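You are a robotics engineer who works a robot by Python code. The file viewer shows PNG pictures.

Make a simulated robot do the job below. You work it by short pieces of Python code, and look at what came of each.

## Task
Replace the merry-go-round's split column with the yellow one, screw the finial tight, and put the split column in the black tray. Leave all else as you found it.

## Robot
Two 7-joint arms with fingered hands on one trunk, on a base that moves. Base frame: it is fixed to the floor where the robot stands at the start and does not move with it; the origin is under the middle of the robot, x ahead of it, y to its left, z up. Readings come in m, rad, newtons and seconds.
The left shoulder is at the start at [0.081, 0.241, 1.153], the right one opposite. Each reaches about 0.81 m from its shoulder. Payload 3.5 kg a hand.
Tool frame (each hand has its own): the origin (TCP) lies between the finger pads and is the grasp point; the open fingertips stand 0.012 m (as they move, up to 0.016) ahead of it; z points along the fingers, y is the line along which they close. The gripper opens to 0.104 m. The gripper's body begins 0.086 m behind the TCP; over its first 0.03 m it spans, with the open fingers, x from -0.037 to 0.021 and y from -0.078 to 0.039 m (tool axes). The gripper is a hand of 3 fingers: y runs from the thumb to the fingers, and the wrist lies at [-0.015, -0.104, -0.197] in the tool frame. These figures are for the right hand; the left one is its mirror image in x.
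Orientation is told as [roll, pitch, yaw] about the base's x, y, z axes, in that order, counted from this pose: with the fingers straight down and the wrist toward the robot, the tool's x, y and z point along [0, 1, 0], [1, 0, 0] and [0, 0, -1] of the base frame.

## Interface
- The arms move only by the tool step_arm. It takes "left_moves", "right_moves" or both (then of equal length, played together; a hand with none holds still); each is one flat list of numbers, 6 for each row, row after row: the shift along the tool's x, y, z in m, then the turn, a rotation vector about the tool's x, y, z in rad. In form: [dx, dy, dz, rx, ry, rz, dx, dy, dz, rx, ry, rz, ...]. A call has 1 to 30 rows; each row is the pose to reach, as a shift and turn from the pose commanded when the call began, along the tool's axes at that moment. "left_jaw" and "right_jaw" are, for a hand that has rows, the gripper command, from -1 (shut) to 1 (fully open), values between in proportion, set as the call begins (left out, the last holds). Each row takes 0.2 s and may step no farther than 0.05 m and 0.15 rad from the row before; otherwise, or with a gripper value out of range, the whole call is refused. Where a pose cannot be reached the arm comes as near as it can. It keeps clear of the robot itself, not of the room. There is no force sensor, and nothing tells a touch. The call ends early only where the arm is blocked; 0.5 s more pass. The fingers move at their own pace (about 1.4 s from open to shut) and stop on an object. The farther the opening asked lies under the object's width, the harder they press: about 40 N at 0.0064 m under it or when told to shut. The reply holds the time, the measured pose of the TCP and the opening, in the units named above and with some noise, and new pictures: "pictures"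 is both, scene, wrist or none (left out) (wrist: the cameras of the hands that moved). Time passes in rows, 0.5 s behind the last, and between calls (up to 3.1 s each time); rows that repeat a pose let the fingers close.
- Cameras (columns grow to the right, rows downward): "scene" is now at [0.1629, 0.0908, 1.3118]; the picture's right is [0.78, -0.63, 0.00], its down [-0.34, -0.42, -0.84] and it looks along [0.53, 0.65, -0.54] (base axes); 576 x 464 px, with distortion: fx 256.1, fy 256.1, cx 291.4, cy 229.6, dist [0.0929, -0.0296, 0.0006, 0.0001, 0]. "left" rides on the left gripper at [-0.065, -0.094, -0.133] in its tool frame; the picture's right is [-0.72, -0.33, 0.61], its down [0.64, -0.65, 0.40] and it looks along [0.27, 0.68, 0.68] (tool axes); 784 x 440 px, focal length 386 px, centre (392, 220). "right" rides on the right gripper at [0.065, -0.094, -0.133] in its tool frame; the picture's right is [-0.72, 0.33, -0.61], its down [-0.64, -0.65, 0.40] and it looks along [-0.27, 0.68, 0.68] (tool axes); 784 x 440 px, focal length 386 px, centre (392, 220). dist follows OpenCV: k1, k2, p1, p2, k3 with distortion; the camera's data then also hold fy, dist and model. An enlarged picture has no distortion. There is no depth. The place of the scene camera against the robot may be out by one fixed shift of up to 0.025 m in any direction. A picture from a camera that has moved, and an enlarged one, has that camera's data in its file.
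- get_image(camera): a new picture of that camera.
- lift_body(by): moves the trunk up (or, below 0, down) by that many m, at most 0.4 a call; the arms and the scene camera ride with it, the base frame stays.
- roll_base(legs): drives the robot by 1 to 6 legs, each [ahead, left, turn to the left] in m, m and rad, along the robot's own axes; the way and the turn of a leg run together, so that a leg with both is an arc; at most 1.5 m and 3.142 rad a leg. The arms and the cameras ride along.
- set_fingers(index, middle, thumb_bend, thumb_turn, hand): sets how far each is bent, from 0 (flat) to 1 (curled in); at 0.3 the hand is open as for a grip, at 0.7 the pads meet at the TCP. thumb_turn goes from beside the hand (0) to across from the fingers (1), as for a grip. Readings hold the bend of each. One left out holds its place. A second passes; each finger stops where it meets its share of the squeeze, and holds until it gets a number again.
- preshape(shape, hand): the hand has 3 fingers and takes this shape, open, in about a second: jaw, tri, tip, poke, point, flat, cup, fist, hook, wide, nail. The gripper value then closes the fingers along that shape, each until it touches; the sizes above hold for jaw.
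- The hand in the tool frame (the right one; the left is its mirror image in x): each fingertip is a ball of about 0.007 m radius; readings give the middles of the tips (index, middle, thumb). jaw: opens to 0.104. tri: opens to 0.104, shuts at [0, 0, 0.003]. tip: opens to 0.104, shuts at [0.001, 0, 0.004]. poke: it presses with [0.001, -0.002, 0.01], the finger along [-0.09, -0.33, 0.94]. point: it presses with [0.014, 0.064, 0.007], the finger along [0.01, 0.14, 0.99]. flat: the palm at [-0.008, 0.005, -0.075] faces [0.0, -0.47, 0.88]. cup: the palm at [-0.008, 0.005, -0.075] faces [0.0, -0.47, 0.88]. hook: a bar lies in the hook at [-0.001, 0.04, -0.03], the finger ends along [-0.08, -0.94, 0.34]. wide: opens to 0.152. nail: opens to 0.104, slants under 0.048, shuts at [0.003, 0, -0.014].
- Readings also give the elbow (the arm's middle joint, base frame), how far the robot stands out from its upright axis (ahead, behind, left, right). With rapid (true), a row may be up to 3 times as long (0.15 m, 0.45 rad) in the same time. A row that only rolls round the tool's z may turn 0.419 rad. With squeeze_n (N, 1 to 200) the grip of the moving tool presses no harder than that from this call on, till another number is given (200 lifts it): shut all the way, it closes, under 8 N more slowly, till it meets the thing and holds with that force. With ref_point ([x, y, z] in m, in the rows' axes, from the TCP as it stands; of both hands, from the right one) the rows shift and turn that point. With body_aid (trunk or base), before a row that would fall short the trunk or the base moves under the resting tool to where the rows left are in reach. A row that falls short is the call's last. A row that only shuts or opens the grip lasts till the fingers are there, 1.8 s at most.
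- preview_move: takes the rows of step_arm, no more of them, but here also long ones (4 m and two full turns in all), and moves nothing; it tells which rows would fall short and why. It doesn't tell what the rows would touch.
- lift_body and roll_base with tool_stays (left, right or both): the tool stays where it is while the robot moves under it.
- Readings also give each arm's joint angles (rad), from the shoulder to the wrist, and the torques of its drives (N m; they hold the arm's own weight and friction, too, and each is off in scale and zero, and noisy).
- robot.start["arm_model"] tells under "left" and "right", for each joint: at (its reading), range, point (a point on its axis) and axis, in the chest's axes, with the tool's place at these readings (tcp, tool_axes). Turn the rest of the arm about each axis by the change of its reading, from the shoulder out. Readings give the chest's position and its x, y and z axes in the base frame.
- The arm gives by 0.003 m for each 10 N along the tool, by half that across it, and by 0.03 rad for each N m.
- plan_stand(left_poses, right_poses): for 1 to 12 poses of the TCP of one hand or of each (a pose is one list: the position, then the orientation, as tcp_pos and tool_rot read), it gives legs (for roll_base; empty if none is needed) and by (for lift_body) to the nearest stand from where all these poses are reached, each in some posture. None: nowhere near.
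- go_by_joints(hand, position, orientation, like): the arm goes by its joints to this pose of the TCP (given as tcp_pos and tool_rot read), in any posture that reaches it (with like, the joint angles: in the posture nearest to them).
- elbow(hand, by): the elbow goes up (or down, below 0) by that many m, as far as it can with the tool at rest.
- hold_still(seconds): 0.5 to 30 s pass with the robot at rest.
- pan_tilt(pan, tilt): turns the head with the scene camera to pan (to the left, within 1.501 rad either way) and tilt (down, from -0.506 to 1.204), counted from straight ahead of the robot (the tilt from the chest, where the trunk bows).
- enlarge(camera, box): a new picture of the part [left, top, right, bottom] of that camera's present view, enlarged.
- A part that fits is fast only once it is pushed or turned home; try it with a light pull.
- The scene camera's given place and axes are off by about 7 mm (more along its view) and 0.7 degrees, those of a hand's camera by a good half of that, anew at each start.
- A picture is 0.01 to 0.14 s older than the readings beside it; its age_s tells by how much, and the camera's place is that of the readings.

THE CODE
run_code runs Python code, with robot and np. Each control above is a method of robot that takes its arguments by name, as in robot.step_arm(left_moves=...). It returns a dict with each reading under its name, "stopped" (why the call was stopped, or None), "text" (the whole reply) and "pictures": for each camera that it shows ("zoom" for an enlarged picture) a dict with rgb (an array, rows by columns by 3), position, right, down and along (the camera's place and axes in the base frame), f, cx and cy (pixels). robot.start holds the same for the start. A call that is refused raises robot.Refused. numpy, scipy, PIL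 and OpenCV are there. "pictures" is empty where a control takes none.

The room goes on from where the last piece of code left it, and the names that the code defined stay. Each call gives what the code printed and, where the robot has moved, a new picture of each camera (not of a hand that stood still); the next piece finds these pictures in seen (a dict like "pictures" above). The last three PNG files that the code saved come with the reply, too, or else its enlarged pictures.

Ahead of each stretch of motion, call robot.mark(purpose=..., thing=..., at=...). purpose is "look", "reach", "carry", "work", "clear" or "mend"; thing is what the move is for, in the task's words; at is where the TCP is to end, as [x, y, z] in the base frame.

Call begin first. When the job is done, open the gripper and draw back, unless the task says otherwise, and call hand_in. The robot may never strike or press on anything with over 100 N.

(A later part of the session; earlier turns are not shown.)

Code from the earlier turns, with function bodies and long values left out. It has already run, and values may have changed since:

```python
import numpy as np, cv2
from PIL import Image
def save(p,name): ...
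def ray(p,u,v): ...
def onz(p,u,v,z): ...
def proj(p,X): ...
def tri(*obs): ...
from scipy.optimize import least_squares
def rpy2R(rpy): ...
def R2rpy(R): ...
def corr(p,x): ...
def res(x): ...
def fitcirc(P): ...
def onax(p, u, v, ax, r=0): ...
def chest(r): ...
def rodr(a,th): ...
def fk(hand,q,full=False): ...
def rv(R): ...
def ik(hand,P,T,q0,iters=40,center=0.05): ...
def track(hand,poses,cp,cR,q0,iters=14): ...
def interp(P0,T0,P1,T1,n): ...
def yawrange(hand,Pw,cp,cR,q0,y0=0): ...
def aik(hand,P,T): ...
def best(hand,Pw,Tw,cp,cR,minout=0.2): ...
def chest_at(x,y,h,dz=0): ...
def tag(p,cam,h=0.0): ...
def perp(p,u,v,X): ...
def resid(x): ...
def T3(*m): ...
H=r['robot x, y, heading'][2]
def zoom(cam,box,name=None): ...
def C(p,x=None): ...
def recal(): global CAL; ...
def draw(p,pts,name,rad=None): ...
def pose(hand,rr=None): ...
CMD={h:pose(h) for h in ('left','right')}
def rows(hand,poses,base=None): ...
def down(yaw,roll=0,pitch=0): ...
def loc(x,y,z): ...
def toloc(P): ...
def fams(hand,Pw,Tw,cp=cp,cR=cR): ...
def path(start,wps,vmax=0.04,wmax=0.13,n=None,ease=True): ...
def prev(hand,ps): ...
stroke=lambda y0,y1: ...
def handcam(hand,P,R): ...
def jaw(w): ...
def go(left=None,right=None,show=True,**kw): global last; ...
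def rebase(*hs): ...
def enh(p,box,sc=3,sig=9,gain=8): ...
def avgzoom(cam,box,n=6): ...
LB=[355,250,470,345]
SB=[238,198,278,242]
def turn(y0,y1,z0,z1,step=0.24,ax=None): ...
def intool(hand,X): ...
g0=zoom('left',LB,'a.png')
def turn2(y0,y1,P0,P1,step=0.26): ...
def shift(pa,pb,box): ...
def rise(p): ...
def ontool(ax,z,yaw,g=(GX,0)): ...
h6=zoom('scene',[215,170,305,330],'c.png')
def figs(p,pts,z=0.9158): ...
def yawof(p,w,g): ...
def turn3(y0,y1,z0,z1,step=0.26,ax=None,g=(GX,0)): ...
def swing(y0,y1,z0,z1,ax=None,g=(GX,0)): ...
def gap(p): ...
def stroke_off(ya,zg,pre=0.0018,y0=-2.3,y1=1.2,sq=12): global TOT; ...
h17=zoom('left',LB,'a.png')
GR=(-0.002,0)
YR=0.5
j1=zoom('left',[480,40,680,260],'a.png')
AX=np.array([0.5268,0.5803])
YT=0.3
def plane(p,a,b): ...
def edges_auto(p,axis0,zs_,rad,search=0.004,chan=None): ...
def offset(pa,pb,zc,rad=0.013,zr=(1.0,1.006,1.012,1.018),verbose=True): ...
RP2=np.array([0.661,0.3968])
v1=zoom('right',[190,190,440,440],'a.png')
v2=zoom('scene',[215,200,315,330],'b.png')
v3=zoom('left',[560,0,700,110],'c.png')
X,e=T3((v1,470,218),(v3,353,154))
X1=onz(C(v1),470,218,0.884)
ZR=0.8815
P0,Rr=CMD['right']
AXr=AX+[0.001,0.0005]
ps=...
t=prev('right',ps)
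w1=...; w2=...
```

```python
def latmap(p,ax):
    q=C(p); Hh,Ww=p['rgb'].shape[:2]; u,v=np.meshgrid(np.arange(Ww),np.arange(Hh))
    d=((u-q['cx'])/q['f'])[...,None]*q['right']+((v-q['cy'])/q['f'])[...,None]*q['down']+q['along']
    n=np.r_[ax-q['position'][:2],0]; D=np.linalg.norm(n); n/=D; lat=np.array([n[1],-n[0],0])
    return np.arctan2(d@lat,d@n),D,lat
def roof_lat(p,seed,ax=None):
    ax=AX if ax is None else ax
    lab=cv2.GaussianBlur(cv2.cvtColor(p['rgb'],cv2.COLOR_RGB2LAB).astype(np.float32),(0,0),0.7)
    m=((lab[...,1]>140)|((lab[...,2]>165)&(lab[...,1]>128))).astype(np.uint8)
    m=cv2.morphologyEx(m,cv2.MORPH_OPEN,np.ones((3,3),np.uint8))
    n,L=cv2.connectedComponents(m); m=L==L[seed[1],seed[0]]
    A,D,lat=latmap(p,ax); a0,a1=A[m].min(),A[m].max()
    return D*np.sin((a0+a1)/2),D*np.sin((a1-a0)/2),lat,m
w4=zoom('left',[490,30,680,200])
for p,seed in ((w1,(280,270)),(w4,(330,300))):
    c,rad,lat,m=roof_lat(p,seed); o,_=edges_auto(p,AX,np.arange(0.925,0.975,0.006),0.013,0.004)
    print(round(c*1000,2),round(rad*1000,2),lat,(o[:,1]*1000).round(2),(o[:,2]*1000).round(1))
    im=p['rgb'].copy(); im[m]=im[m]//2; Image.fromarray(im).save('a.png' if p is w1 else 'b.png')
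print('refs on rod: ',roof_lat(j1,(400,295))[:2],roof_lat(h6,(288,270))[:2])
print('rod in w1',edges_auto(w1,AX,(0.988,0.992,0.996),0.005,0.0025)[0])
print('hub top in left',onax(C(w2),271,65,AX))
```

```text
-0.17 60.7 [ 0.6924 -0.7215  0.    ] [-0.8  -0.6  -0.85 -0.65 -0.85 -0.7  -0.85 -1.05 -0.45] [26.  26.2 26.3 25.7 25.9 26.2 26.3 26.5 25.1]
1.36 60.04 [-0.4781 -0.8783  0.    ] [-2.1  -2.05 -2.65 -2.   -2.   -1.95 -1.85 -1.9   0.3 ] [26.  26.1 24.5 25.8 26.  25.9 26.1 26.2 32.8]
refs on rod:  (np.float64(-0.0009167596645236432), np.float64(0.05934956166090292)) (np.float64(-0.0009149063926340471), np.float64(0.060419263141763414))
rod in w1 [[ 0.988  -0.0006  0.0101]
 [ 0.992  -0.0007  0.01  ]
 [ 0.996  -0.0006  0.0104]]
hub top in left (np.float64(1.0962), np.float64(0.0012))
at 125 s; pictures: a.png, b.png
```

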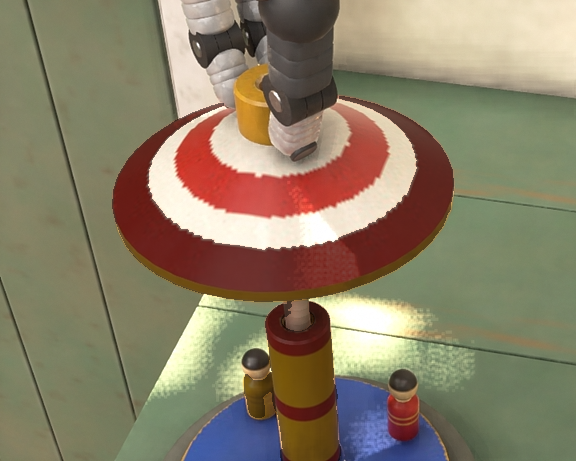

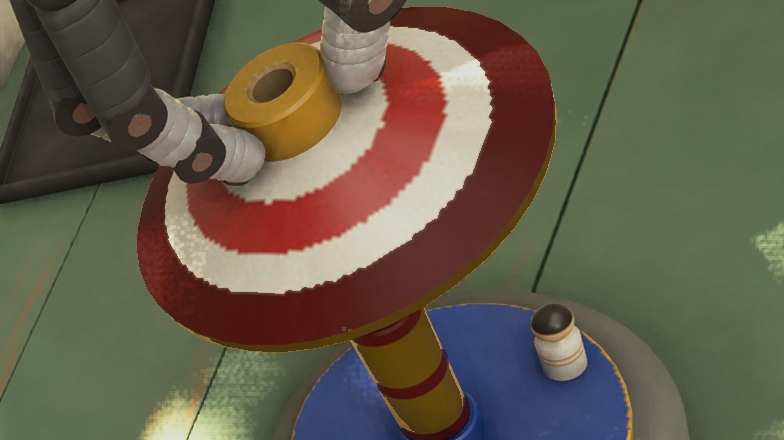

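```python
AXr2=AXr+[0.0015,0.0019]
rr=go(right=[ontool(AXr2,z,YR,GR) for z in (1.091,1.088,1.083,1.077,1.071,1.065)])
if pose('right')[0][2]-CMD['right'][0][2]<0.0025:
    rr=go(right=[ontool(AXr2+[0.0004,0],z,YR,GR) for z in (1.056,1.045,1.035,1.029,1.0255)])
x1=zoom('left',[500,60,640,200],'a.png'); x2=zoom('scene',[230,190,295,260],'b.png'); x3=zoom('right',[310,230,440,360],'c.png')
```

```text
right t 126.3 pos [0.5274 0.5823 1.0647] err mm [-0.1 -1.3 -0.3] rot err [-0.002  0.003  0.004] w 0.0198 
   q [1.901, 0.19, -1.381, 1.709, -1.936, 1.428, -2.108] tau [12.28, 0.6, 6.94, -1.18, -0.58, -0.15, 0.17] 
   tips [[0.0063, 0.0145, 0.0041], [-0.0109, 0.0145, 0.0045], [0.0004, -0.0199, 0.0032]]
right t 127.7 pos [0.5279 0.5816 1.0253] err mm [-0.  -2.  -0.2] rot err [-0.002  0.003  0.004] w 0.0199 
   q [1.836, 0.202, -1.436, 1.749, -2.012, 1.381, -2.068] tau [12.41, 0.22, 6.98, -1.78, -0.78, -0.04, 0.05] 
   tips [[0.0063, 0.0145, 0.0041], [-0.0117, 0.0145, 0.0027], [0.0004, -0.0199, 0.0032]]
at 128 s; pictures: scene, right, a.png, b.png, c.png
```

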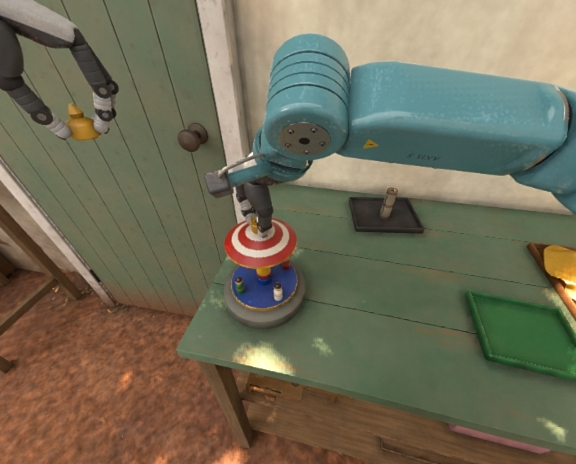

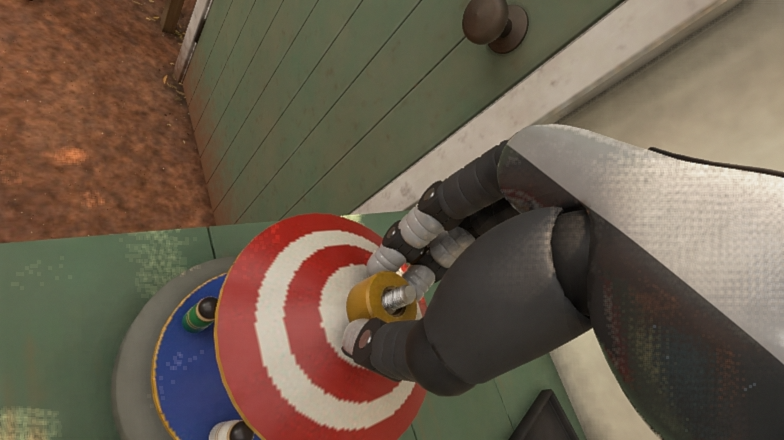

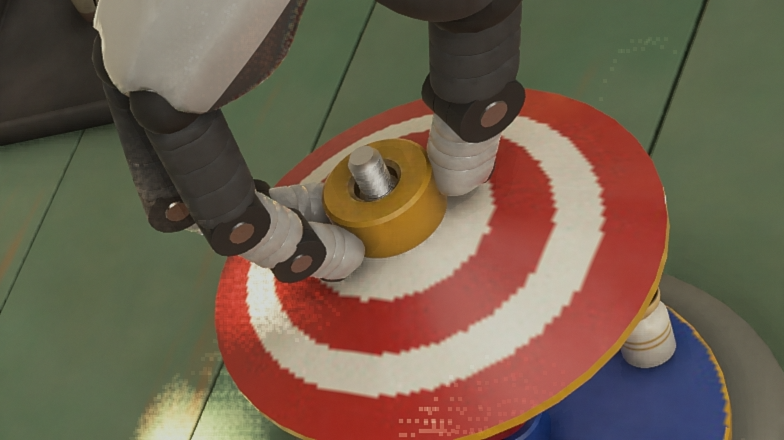

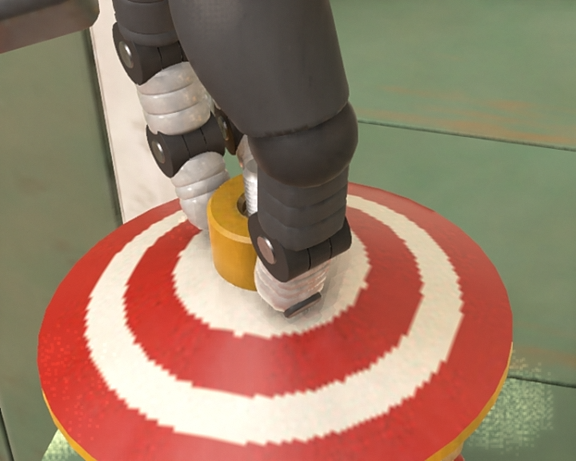

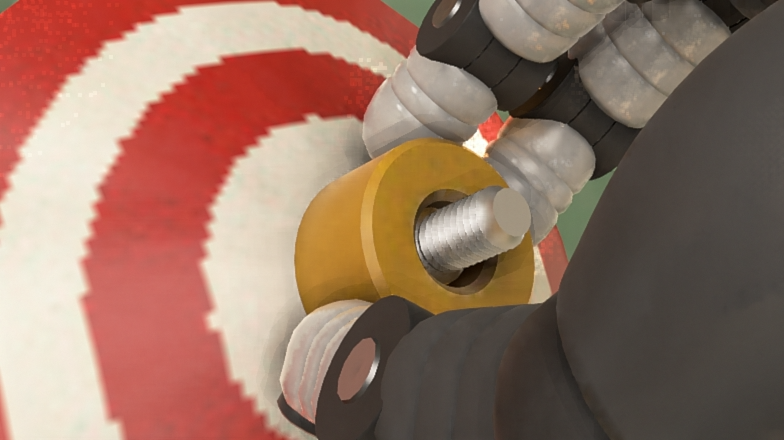

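```python
A3=AXr2+[0.0004,-0.0005]
WR=(loc(0.45,-0.19,1.19),down(0.55))
pR=[ontool(A3,1.025,YR,GR),ontool(A3,1.028,YR,GR)]
pR+=path(pR[-1],[ontool(A3,1.07,YR,GR),(loc(0.48,-0.03,1.14),down(0.52)),WR],vmax=0.04)
GF=(0.004,-0.0005); Y1=1.2
pL=path(CMD['left'],[(loc(0.492,0.13,1.125),down(0.6)),ontool(AX,1.085,Y1,GF)],wmax=0.14)
pL=[CMD['left']]*4+pL; pR+=[pR[-1]]*(len(pL)-len(pR))
for a,b in zip(pL,pR): print(toloc(a[0]),round(R2rpy(a[1])[2]-H,2),toloc(b[0]))
t=robot.preview_move(left_moves=rows('left',pL),right_moves=rows('right',pR))['text']; print(t)
if t.startswith('every'):
    robot.mark(purpose='carry',thing='finial',at=[float(AX[0]),float(AX[1]),1.05])
    rr=go(left=pL,right=pR,right_jaw=jaw(0.06))
    y1=zoom('left',[355,250,500,370],'a.png'); y2=zoom('scene',[232,172,284,238],'b.png'); y3=zoom('right',[130,0,260,130],'c.png')
```

```text
[0.5  0.26 1.17] -0.8 [0.4958 0.067  1.025 ]
[0.5  0.26 1.17] -0.8 [0.4958 0.067  1.028 ]
[0.5  0.26 1.17] -0.8 [0.4958 0.067  1.051 ]
[0.5  0.26 1.17] -0.8 [0.4952 0.0633 1.0831]
[0.4988 0.2534 1.1692] -0.72 [0.4908 0.0356 1.1081]
[0.4969 0.241  1.167 ] -0.57 [ 0.4843 -0.0046  1.1287]
[0.4954 0.2282 1.1638] -0.43 [ 0.4781 -0.0408  1.1449]
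[0.4942 0.2151 1.1599] -0.28 [ 0.472  -0.0751  1.1593]
[0.4933 0.2016 1.1552] -0.13 [ 0.4654 -0.1107  1.1721]
[0.4926 0.1878 1.15  ] 0.01 [ 0.4583 -0.1477  1.1824]
[0.4922 0.1737 1.1442] 0.16 [ 0.4527 -0.1764  1.1881]
[0.492  0.1593 1.1381] 0.31 [ 0.45 -0.19  1.19]
[0.4919 0.1448 1.1316] 0.45 [ 0.45 -0.19  1.19]
[0.492  0.1301 1.125 ] 0.6 [ 0.45 -0.19  1.19]
[0.4925 0.1149 1.1173] 0.75 [ 0.45 -0.19  1.19]
[0.4936 0.099  1.1079] 0.89 [ 0.45 -0.19  1.19]
[0.4952 0.0827 1.0973] 1.04 [ 0.45 -0.19  1.19]
[0.4965 0.0702 1.0889] 1.15 [ 0.45 -0.19  1.19]
[0.4972 0.0644 1.085 ] 1.2 [ 0.45 -0.19  1.19]
every row is in reach
left fingertips at the last pose, as now bent (base frame): [[0.534, 0.597, 1.08], [0.516, 0.595, 1.08], [0.535, 0.563, 1.082]]
right fingertips at the last pose, as now bent (base frame): [[0.638, 0.362, 1.185], [0.654, 0.354, 1.186], [0.629, 0.327, 1.186]]
left t 133.1 pos [0.5315 0.5821 1.0838] err mm [ 0.9  0.4 -1.2] rot err [0.001 0.002 0.   ] w 0.0219 
   q [2.398, 0.016, -1.986, 1.445, 1.859, -1.822, 2.391] tau [12.38, 2.58, 3.63, -2.35, -0.43, -0.5, 0.11] 
   tips [[-0.0059, 0.0161, 0.0041], [0.011, 0.0168, 0.0032], [-0.0002, -0.0192, 0.0029]]
right t 133.1 pos [0.6394 0.3466 1.1897] err mm [ 2.   0.5 -0.3] rot err [0.006 0.005 0.   ] w 0.0598 
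   q [2.002, 0.911, -1.04, 1.951, -1.468, 1.627, -2.581] tau [9.17, -1.19, 5.74, -2.28, -0.28, -0.31, 0.04] 
   tips [[0.0055, 0.0371, 0.0047], [-0.0112, 0.0376, 0.004], [0.0, -0.038, 0.0031]]
at 133 s; pictures: scene, right, left, a.png, b.png, c.png
```

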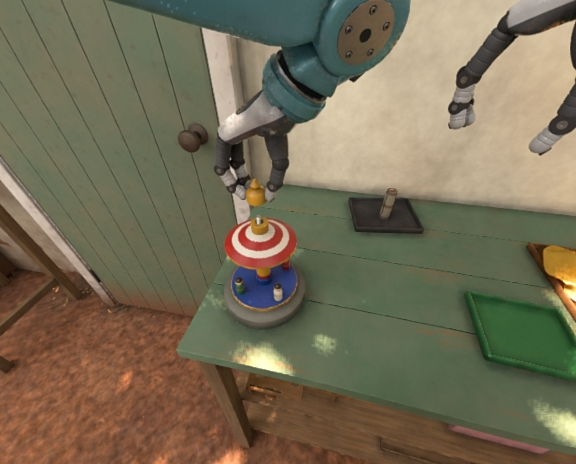

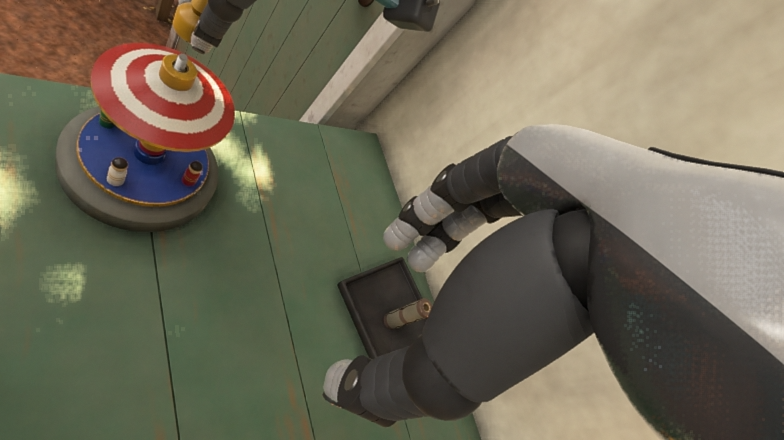

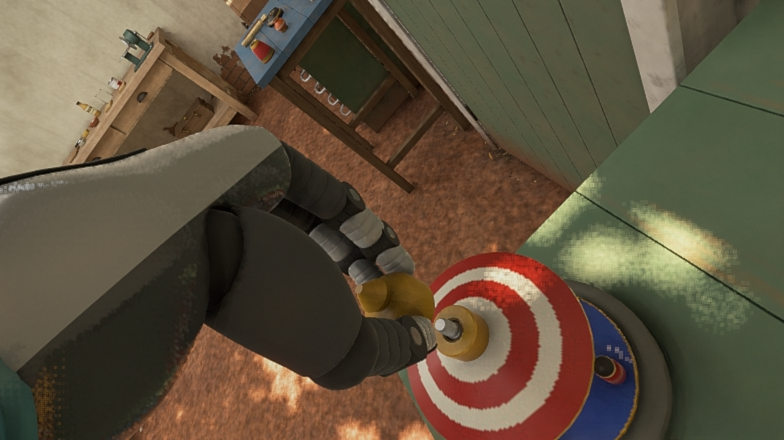

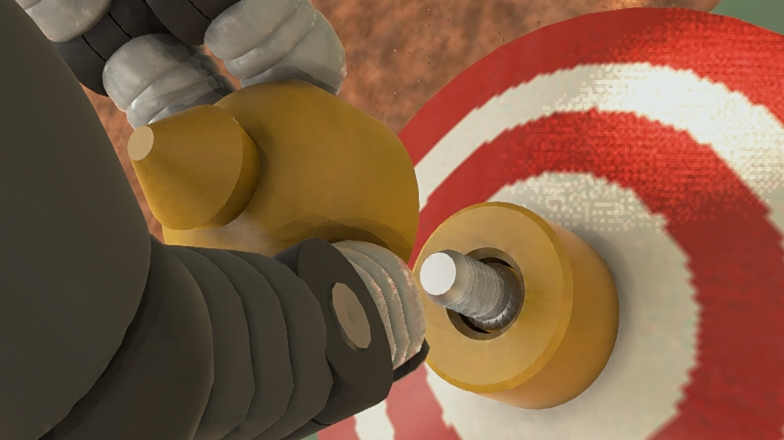

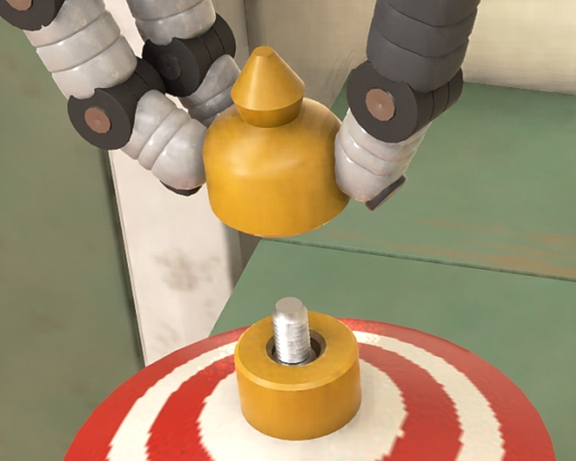

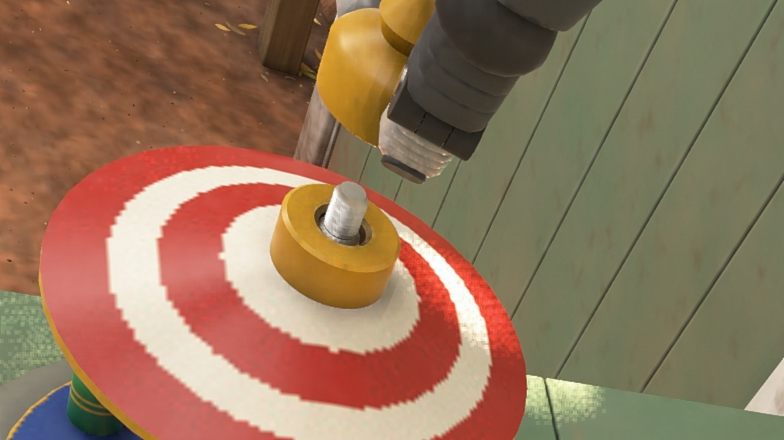

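```python
def fitfin(rim,tipobs,x0):
    def model(x):
        a=np.array([x[3],x[4],1.]);a/=np.linalg.norm(a); return x[:3],a
    def res(x):
        B,a=model(x); out=[]
        for p,u,v in tipobs: out+=list(perp(C(p),u,v,B+a*x[5])/0.0003)
        for p,pts in rim:
            q=C(p)
            for u,v in pts:
                o,d=ray(q,u,v); X=o+d*((B-o)@a)/(d@a); out.append((np.linalg.norm(X-B)-x[6])/0.0004)
        out+=[(x[5]-0.0338)/0.001,(x[6]-0.0148)/0.0003]
        return np.array(out)
    so=least_squares(res,x0,x_scale=[.001]*3+[.02]*2+[.001]*2); return so.x,np.sqrt(np.mean(so.fun**2))
rim=[(y2,[(212,208),(228,226),(255,235),(280,236),(310,231),(335,218),(347,202)]),(y1,[(400,142),(413,170),(418,205),(417,240)]),(y3,[(318,90),(328,110),(350,131),(375,145)])]
x,e=fitfin(rim,[(y1,141,143),(y2,263,51)],np.r_[AX,1.067,0,0,0.034,0.015]); print(x,e)
ROD,e=T3((y1,438,273),(y2,290,304),(y3,349,192)); print(ROD,e,T3((y1,438,273),(y2,290,304)))
print('hub',T3((y1,485,293),(y2,296,346),(y3,343,223)))
print('in tool',intool('left',x[:3]))
```

```text
[ 0.5268  0.5796  1.0722 -0.0062  0.0078  0.0339  0.0151] 1.570997693139731
[0.5254 0.5787 1.0424] [0.0009, 0.0012, 0.0011] (array([0.5261, 0.579 , 1.0427]), [0.0009, 0.0009])
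hub (array([0.526 , 0.5786, 1.0307]), [0.0012, 0.0009, 0.0006])
in tool [ 0.0051 -0.0014  0.0117]
at 133 s; pictures: none, as the robot has not moved
```

```python
def tie(p,u,v,X):
    q=dict(p); q['position']=p['position']+perp(C(p),u,v,X); return q
RODp=np.r_[AX,1.0422]
Y1_,Y2_,Y3_=tie(y1,438,273,RODp),tie(y2,290,304,RODp),tie(y3,349,192,RODp)
x,e=fitfin([(Y2_,rim[0][1]),(Y1_,rim[1][1]),(Y3_,rim[2][1])],[(Y1_,141,143),(Y2_,263,51)],np.r_[AX,1.067,0,0,0.034,0.015]); print(x,e)
dF=x[:2]-AX; hF=x[2]-RODp[2]; print(dF,hF)
```

```text
[ 0.528   0.5815  1.0711 -0.0257 -0.0145  0.0347  0.0145] 1.3971590244191112
[0.0012 0.0012] 0.02887510021721762
at 133 s; pictures: none, as the robot has not moved
```

```python
GF=(0.004,-0.0005); AF=AX-dF
rr=go(left=[ontool(AF,z,Y1,GF) for z in (1.076,1.065,1.059)])
y4=zoom('left',[355,250,470,345],'a.png'); y5=zoom('scene',[238,192,278,240],'b.png'); y6=zoom('right',[150,20,230,100],'c.png')
```

```text
left t 133.9 pos [0.5309 0.58   1.0583] err mm [ 1.5 -0.5 -0.7] rot err [ 0.001  0.004 -0.005] w 0.0219 
   q [2.36, 0.017, -1.998, 1.496, 1.838, -1.785, 2.447] tau [11.66, 1.87, 3.77, -2.7, -0.5, -0.51, 0.1] 
   tips [[-0.0059, 0.0161, 0.0041], [0.011, 0.0168, 0.0032], [-0.0002, -0.0192, 0.0029]]
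at 134 s; pictures: scene, left, a.png, b.png, c.png
```

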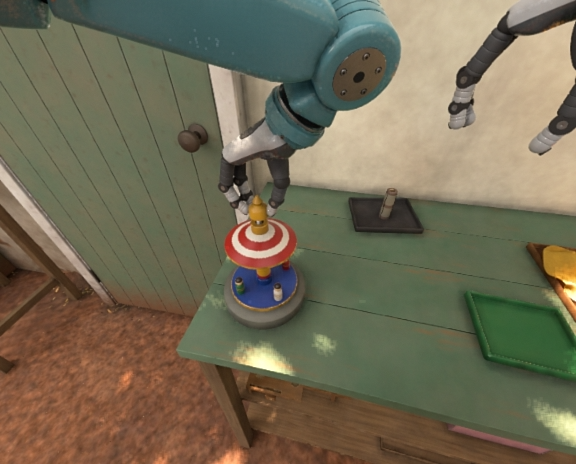

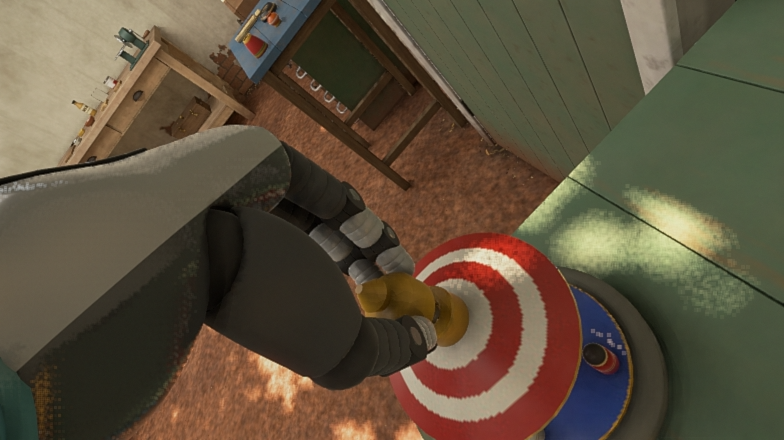

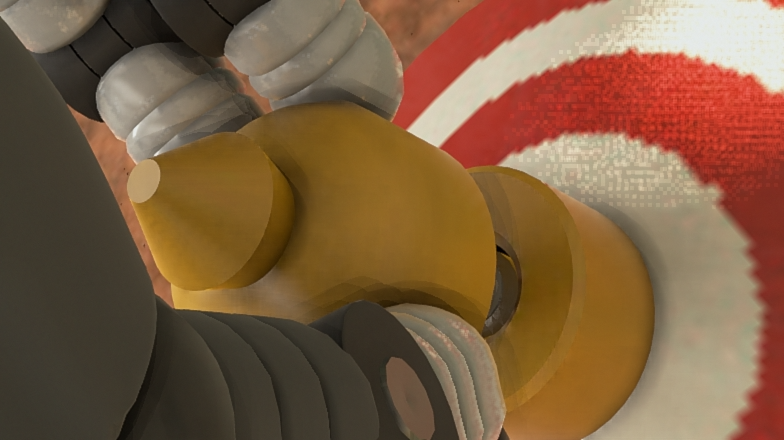

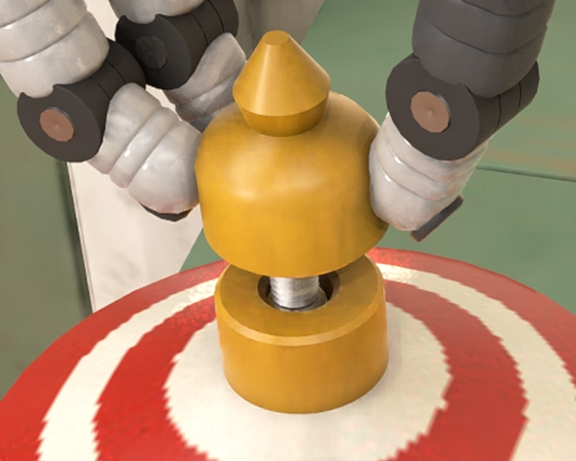

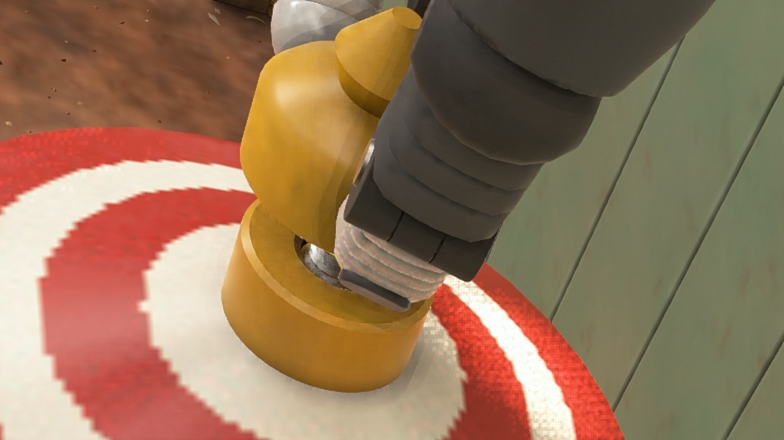

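```python
def L(p,u,v):
    q=C(p); o,d=ray(q,u,v); n=np.r_[AX-o[:2],0]; D=np.linalg.norm(n); n/=D; lat=np.array([n[1],-n[0],0]); return round(1000*D*np.sin(np.arctan2(d@lat,d@n)),2)
for p in (y4,y5,y6): print(latmap(p,AX)[2])
print('scene: rod',L(y5,270,282),L(y5,320,282),'hub',L(y5,217,320),L(y5,387,320),'fin',L(y5,197,175),L(y5,203,225),L(y5,388,222),'tip',L(y5,275,37),'cone',L(y5,232,93),L(y5,331,90))
print('left: hub top edge',L(y4,520,169),L(y4,600,209),'fin edge',L(y4,380,113),L(y4,440,150),'tip',L(y4,144,181),'cone',L(y4,245,133),L(y4,200,290))
print('ref left (on thread) h17: hub',L(h17,560,195),'fin',L(h17,440,117),L(h17,480,142),'tip',L(h17,178,160))
print('ref left g0: hub',L(g0,550,188),'fin',L(g0,420,100),L(g0,470,128),'tip',L(g0,175,157))
print('right: hub',L(y6,232,260),L(y6,421,340),'fin',L(y6,253,100),L(y6,243,140),'tip',L(y6,406,18))
```

```text
[0.6585 0.7526 0.    ]
[ 0.6916 -0.7223  0.    ]
[0.9986 0.053  0.    ]
scene: rod -4.7 3.46 hub -14.06 14.06 fin -14.25 -14.33 15.32 tip 0.07 cone -7.34 7.87
left: hub top edge 13.68 13.98 fin edge 11.97 11.46 tip -3.4 cone 4.37 -10.72
ref left (on thread) h17: hub 12.62 fin 13.75 13.49 tip -0.78
ref left g0: hub 14.04 fin 15.7 15.63 tip 0.53
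right: hub -14.94 13.29 fin -18.03 -17.87 tip -3.22
at 134 s; pictures: none, as the robot has not moved
```

```python
print('y1 rod',L(y1,438,273),'hub edge',L(y1,520,207),L(y1,580,238),L(y1,470,392),L(y1,510,404),'fin tip',L(y1,141,143),'edge',L(y1,350,105))
print('y3 rod',L(y3,349,192),'hub',L(y3,277,228),L(y3,394,270))
hubrod_left=L(y1,438,273)-(max(L(y1,520,207),L(y1,580,238))-14.06); hubrod_right=L(y3,349,192)-(L(y3,277,228)+L(y3,394,270))/2; print(hubrod_left,hubrod_right)
A=np.array([latmap(p,AX)[2][:2] for p in (y5,y4,y6)]); b=np.array([1.1,-2.85-hubrod_left,-2.3-hubrod_right])/1000
d,*_=np.linalg.lstsq(A,b,rcond=None); print(d,A@d-b)
AF2=AF-d
rr=go(left=[ontool(AF2,z,Y1,GF) for z in (1.059,1.058)])
y7=zoom('left',[355,250,470,345],'a.png'); y8=zoom('scene',[238,192,278,240],'b.png'); y9=zoom('right',[150,20,230,100],'c.png')
```

```text
y1 rod -1.9 hub edge 11.85 11.78 -16.25 -16.17 fin tip -1.1 edge 13.63
y3 rod -2.42 hub -14.79 12.98
0.31000000000000094 -1.5150000000000006
[-0.001  -0.0029] [ 0.0003  0.0003 -0.0004]
left t 134.7 pos [0.5306 0.5817 1.0559] err mm [ 0.2 -1.7 -2.1] rot err [ 0.001  0.004 -0.005] w 0.0219 
   q [2.354, 0.023, -2.004, 1.492, 1.829, -1.782, 2.442] tau [11.81, 1.97, 3.61, -2.05, -0.48, -0.48, 0.14] 
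   tips [[-0.0059, 0.0161, 0.0041], [0.011, 0.0168, 0.0032], [-0.0002, -0.0192, 0.0029]]
at 135 s; pictures: scene, left, a.png, b.png, c.png
```

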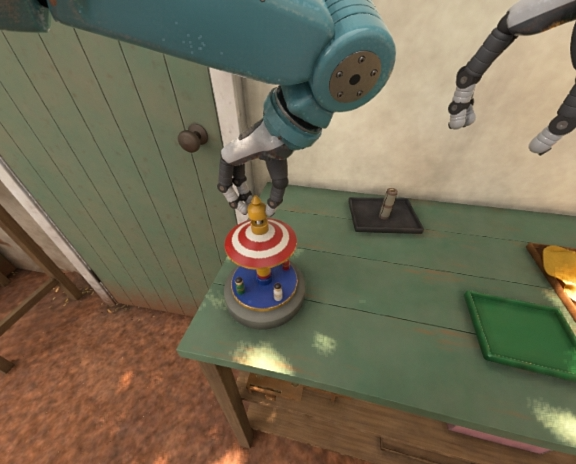

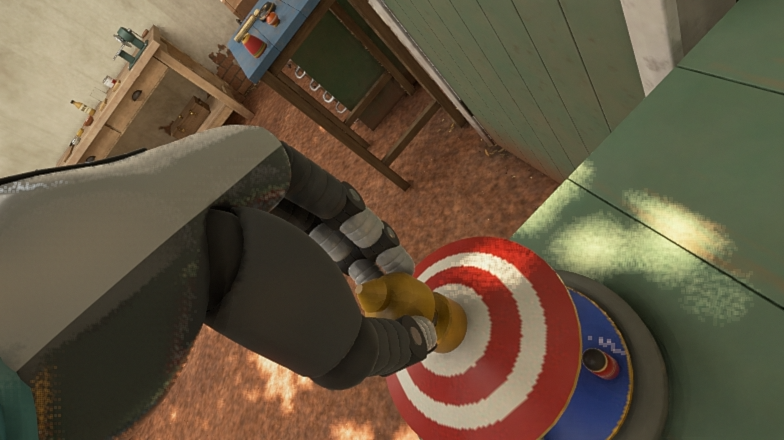

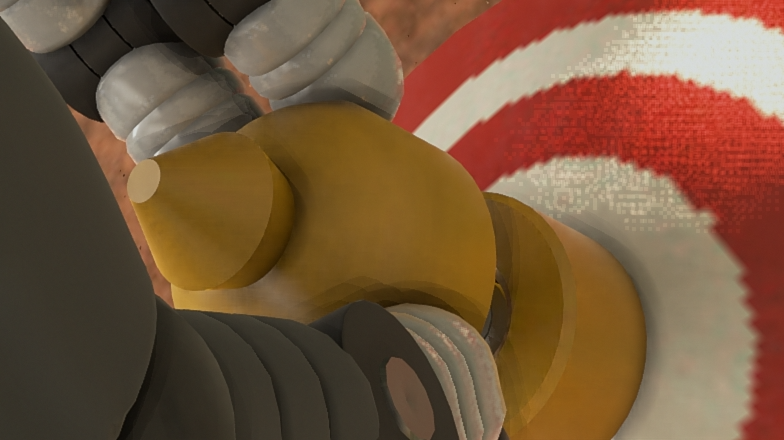

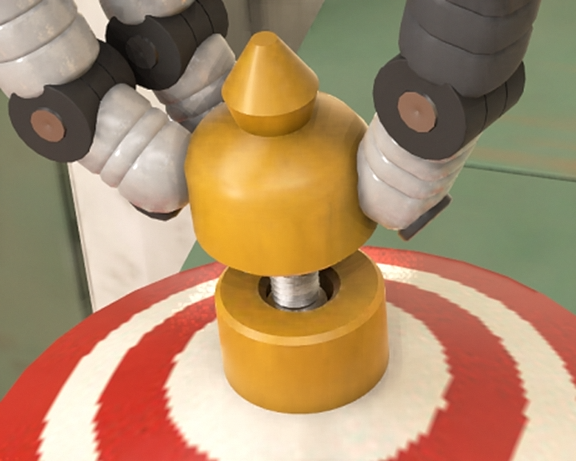

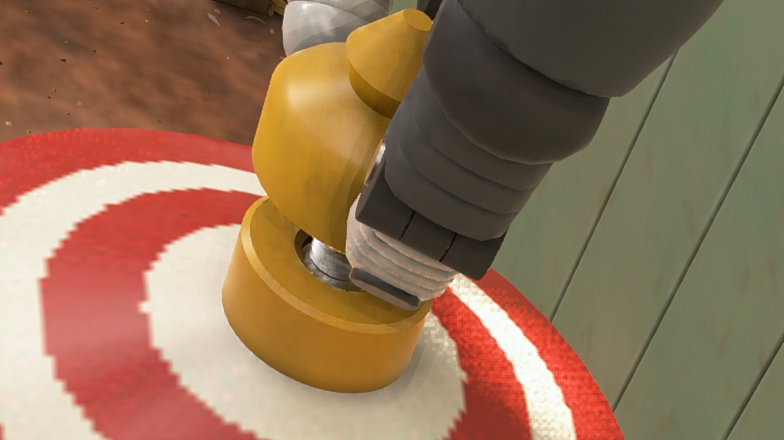

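```python
bs=(L(y8,186,175)+L(y8,377,222))/2-(L(y8,271,282)+L(y8,320,282))/2
bl=(L(y7,380,113)+L(y7,440,150))/2-14.85-(max(L(y7,520,203),L(y7,590,236))-14.06)-hubrod_left
br=L(y9,264,105)+14.85-(L(y9,232,260)+L(y9,421,340))/2-hubrod_right
b=np.array([bs,bl,br])/1000; d,*_=np.linalg.lstsq(A,b,rcond=None); print(b,d)
if np.linalg.norm(d)<0.0015:
    AF3=AF2-d*0.8
    rr=go(left=[ontool(AF3,z,Y1,GF) for z in (1.056,1.053,1.0505,1.0485)])
    z1_=zoom('left',LB,'a.png'); z2_=zoom('scene',SB,'b.png')
```

```text
[-0.0007 -0.      0.0006] [0.0001 0.0005]
left t 135.8 pos [0.5311 0.5829 1.0489] err mm [ 0.7 -0.1  0.4] rot err [ 0.003  0.003 -0.005] w 0.0218 
   q [2.34, 0.019, -2.009, 1.501, 1.82, -1.772, 2.457] tau [10.71, 1.56, 3.44, -1.93, 0.07, -0.36, 0.01] 
   tips [[-0.0059, 0.0161, 0.0041], [0.011, 0.0168, 0.0032], [0.0003, -0.0201, 0.0032]]
at 136 s; pictures: scene, left, a.png, b.png
```

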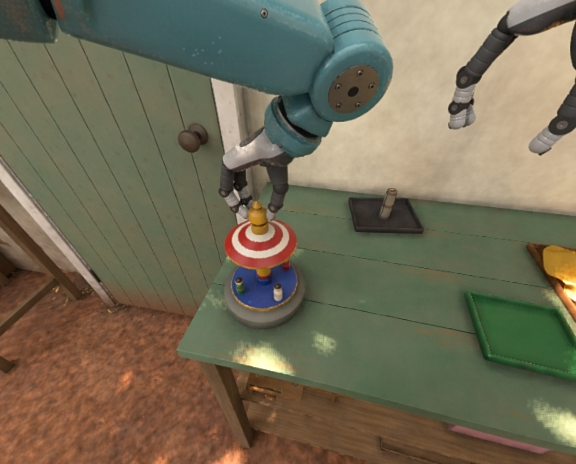

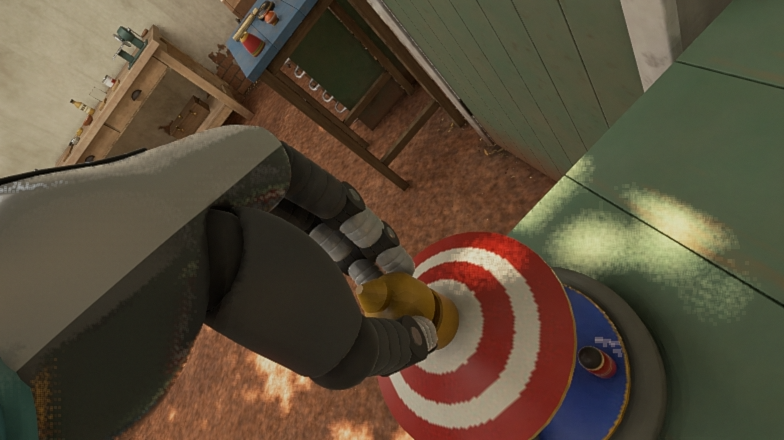

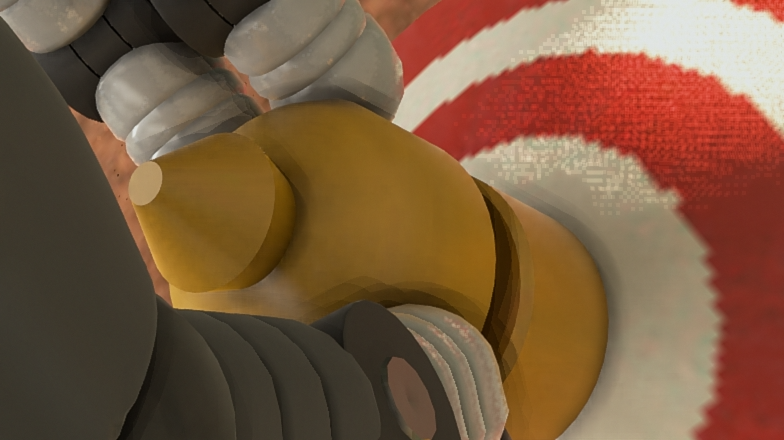

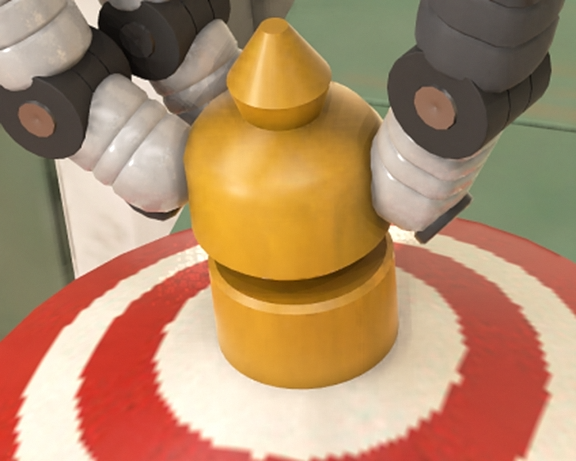

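```python
g=(0.0043,-0.0014); P0,Rr=CMD['left']; ctr=(P0+Rr@np.array([*g,0]))[:2]; print(ctr)
robot.mark(purpose='work',thing='finial',at=[float(AX[0]),float(AX[1]),1.046])
try:
    rr=go(left=turn3(1.2,-2.3,1.0485,1.046,step=0.22,ax=ctr,g=g))
except robot.Refused as e:
    print(e); rr=go(left=turn3(1.2,-2.3,1.0485,1.046,step=0.145,ax=ctr,g=g))
ON=3.5
aa1=zoom('left',LB,'a.png'); aa2=zoom('scene',SB,'b.png'); aa3=zoom('scene',[215,170,305,330],'c.png')
```

```text
[0.5265 0.5806]
left t 139.6 pos [0.521  0.5807 1.0472] err mm [-1.1  0.9  1.2] rot err [ 0.002 -0.002 -0.001] w 0.0206 
   q [1.888, 0.372, -1.497, 1.216, 2.295, -1.625, -1.37] tau [12.52, -2.18, 3.9, 0.83, 0.72, 0.09, 0.06] 
   tips [[-0.0063, 0.0145, 0.0044], [0.011, 0.0168, 0.0032], [-0.0004, -0.0187, 0.0024]]
at 140 s; pictures: scene, left, a.png, b.png, c.png
```

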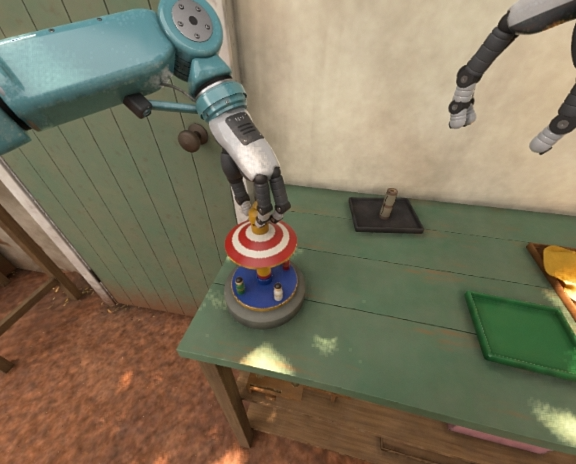

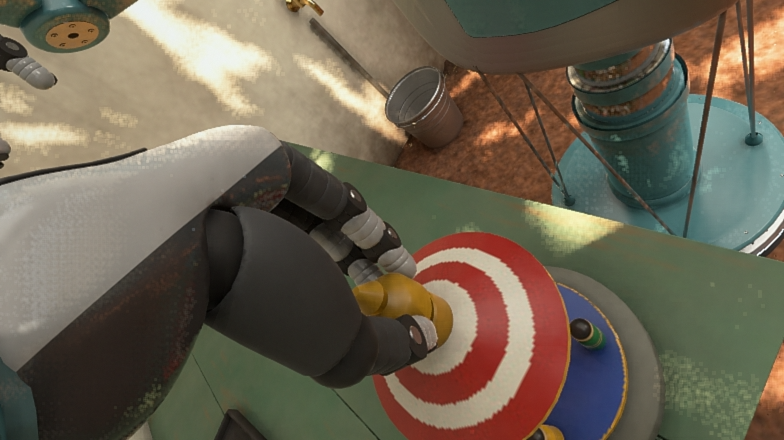

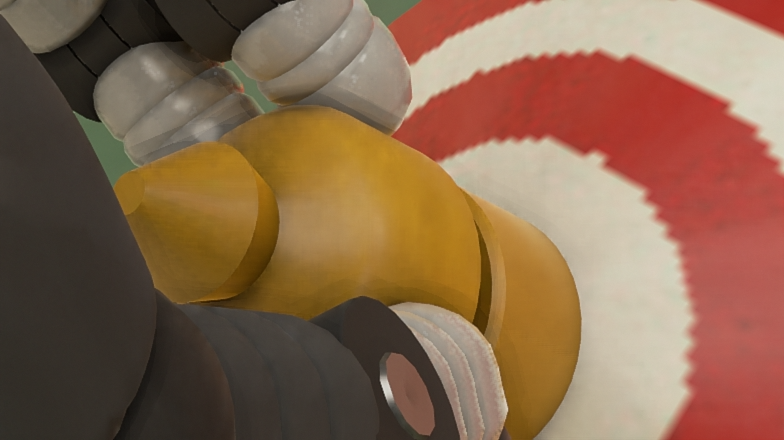

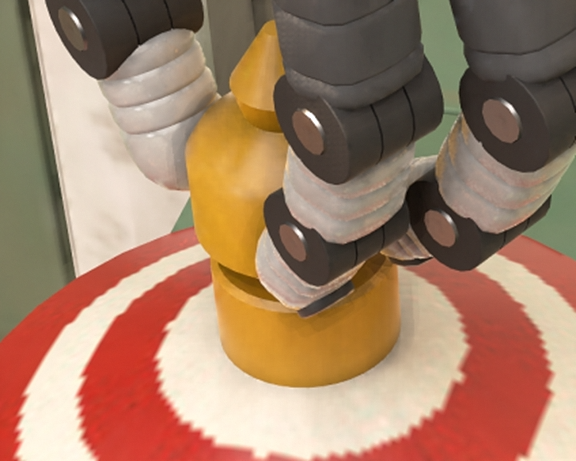

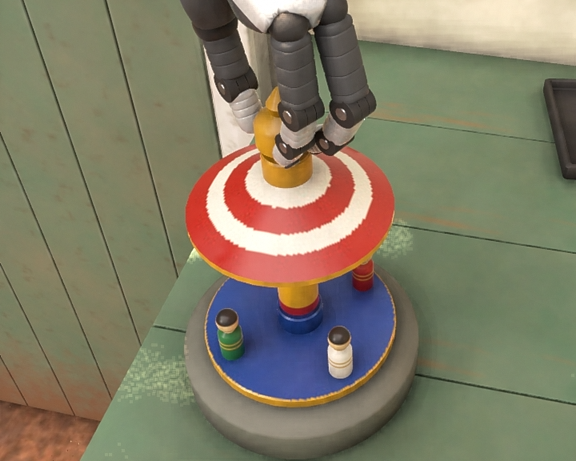

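```python
AX=np.array([0.5267,0.5807]); G2=(0.002,-0.0005)
def back(zg,ya=-2.3,y1=1.2):
    go(left=[CMD['left'],ontool(AX,zg,ya+0.05,G2)]+swing(ya+0.05,y1,zg,zg,g=G2),left_jaw=jaw(0.046))
back(1.048)
ab1=zoom('left',LB,'a.png'); ab2=zoom('scene',SB,'b.png')
```

```text
left t 143.7 pos [0.5289 0.5811 1.0478] err mm [ 0.4 -0.6 -0.2] rot err [0.003 0.001 0.007] w 0.0446 
   q [2.377, 0.002, -2.058, 1.511, 1.868, -1.73, 2.464] tau [11.47, 2.32, 3.22, -2.69, -0.39, -0.6, 0.05] 
   tips [[-0.0062, 0.0291, 0.0032], [0.0106, 0.0296, 0.0032], [0.0002, -0.0303, 0.0022]]
at 144 s; pictures: scene, left, a.png, b.png
```

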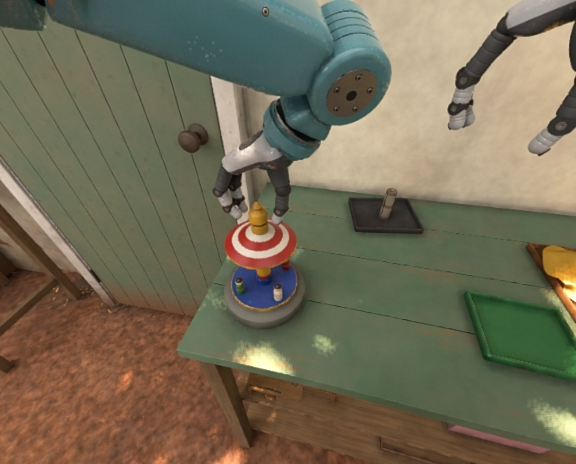

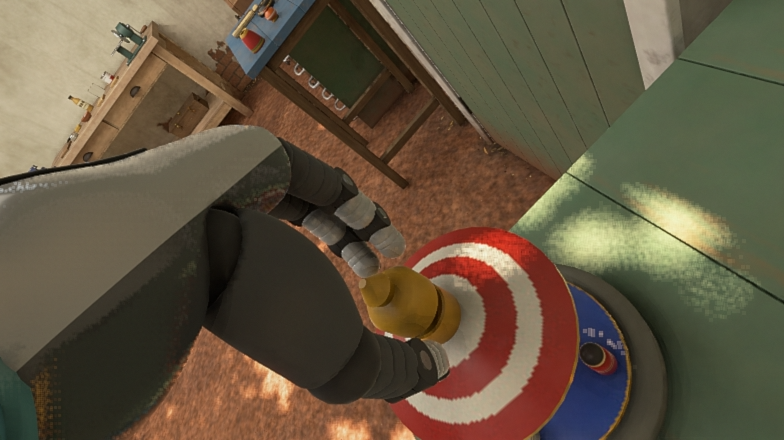

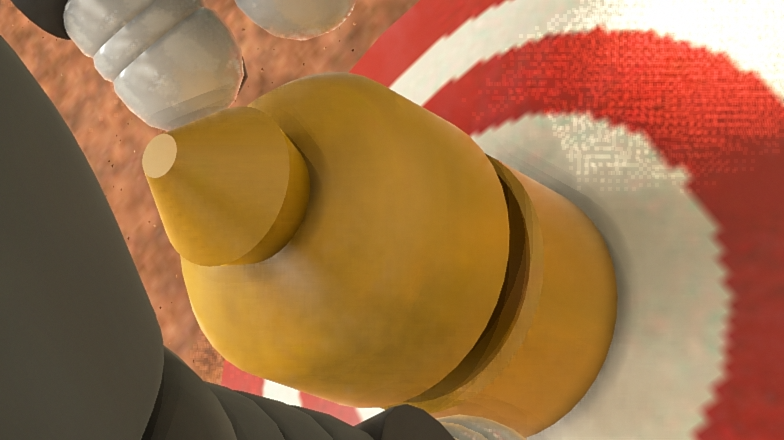

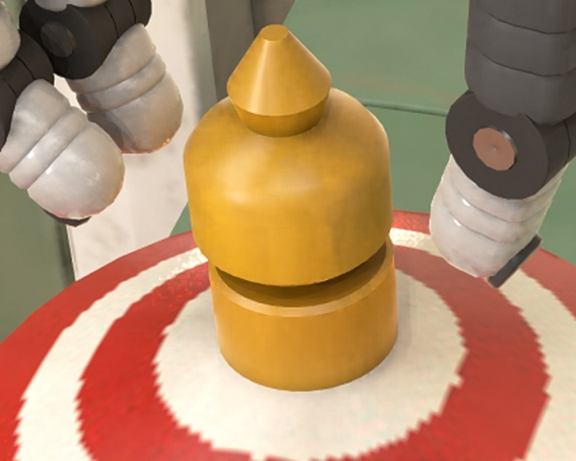

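```python
def stroke_on(zg,sq=12,y1=1.2,y0=-2.3,drop=0.0014):
    global ON
    go(left=[CMD['left']],left_jaw=-1,squeeze_n=sq,show=False)
    go(left=turn3(y1,y0,zg,zg-drop,step=0.3,g=G2)); ON+=y1-y0
zg=1.048
for k in range(2):
    stroke_on(zg); zg-=0.0007; back(zg)
print(ON/2/np.pi)
ac1=zoom('left',LB,'a.png'); ac2=zoom('scene',SB,'b.png'); ac3=zoom('scene',[215,170,305,330],'c.png')
```

```text
left t 148.2 pos [0.5251 0.5797 1.0471] err mm [ 0.4 -0.7  0.5] rot err [-0.012 -0.    -0.008] w 0.0214 
   q [1.892, 0.358, -1.51, 1.187, 2.313, -1.628, -1.393] tau [12.82, -1.7, 4.85, 1.25, 1.05, -0.64, 0.17] 
   tips [[-0.0062, 0.016, 0.0037], [0.0109, 0.0153, 0.0033], [-0.0013, -0.0204, 0.003]]
left t 152.3 pos [0.5281 0.5815 1.0474] err mm [-0.4 -0.2  0.1] rot err [ 0.002 -0.003 -0.002] w 0.0438 
   q [2.405, -0.005, -2.082, 1.518, 1.892, -1.7, 2.452] tau [12.02, 2.66, 3.76, -2.04, -0.54, -0.44, 0.04] 
   tips [[-0.0055, 0.0307, 0.0038], [0.0115, 0.0299, 0.0039], [-0.0004, -0.0317, 0.0029]]
left t 157.1 pos [0.5248 0.5811 1.0464] err mm [0.1 0.7 0.5] rot err [-0.004 -0.002  0.   ] w 0.0186 
   q [1.902, 0.361, -1.538, 1.19, 2.325, -1.613, -1.4] tau [13.27, -1.52, 4.65, 0.39, 0.52, 0.3, 0.01] 
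   tips [[-0.0059, 0.0168, 0.004], [0.0115, 0.0162, 0.0037], [0.0007, -0.0189, 0.0033]]
left t 161.2 pos [0.5289 0.5825 1.0454] err mm [ 0.4  0.8 -1.2] rot err [0.005 0.    0.005] w 0.0465 
   q [2.395, -0.003, -2.084, 1.522, 1.885, -1.7, 2.463] tau [11.63, 2.49, 3.29, -1.91, -0.5, -0.43, 0.05] 
   tips [[-0.0064, 0.0298, 0.0043], [0.0106, 0.03, 0.0022], [0.0006, -0.031, 0.0032]]
1.6711269024649011
at 161 s; pictures: scene, a.png, b.png, c.png
```

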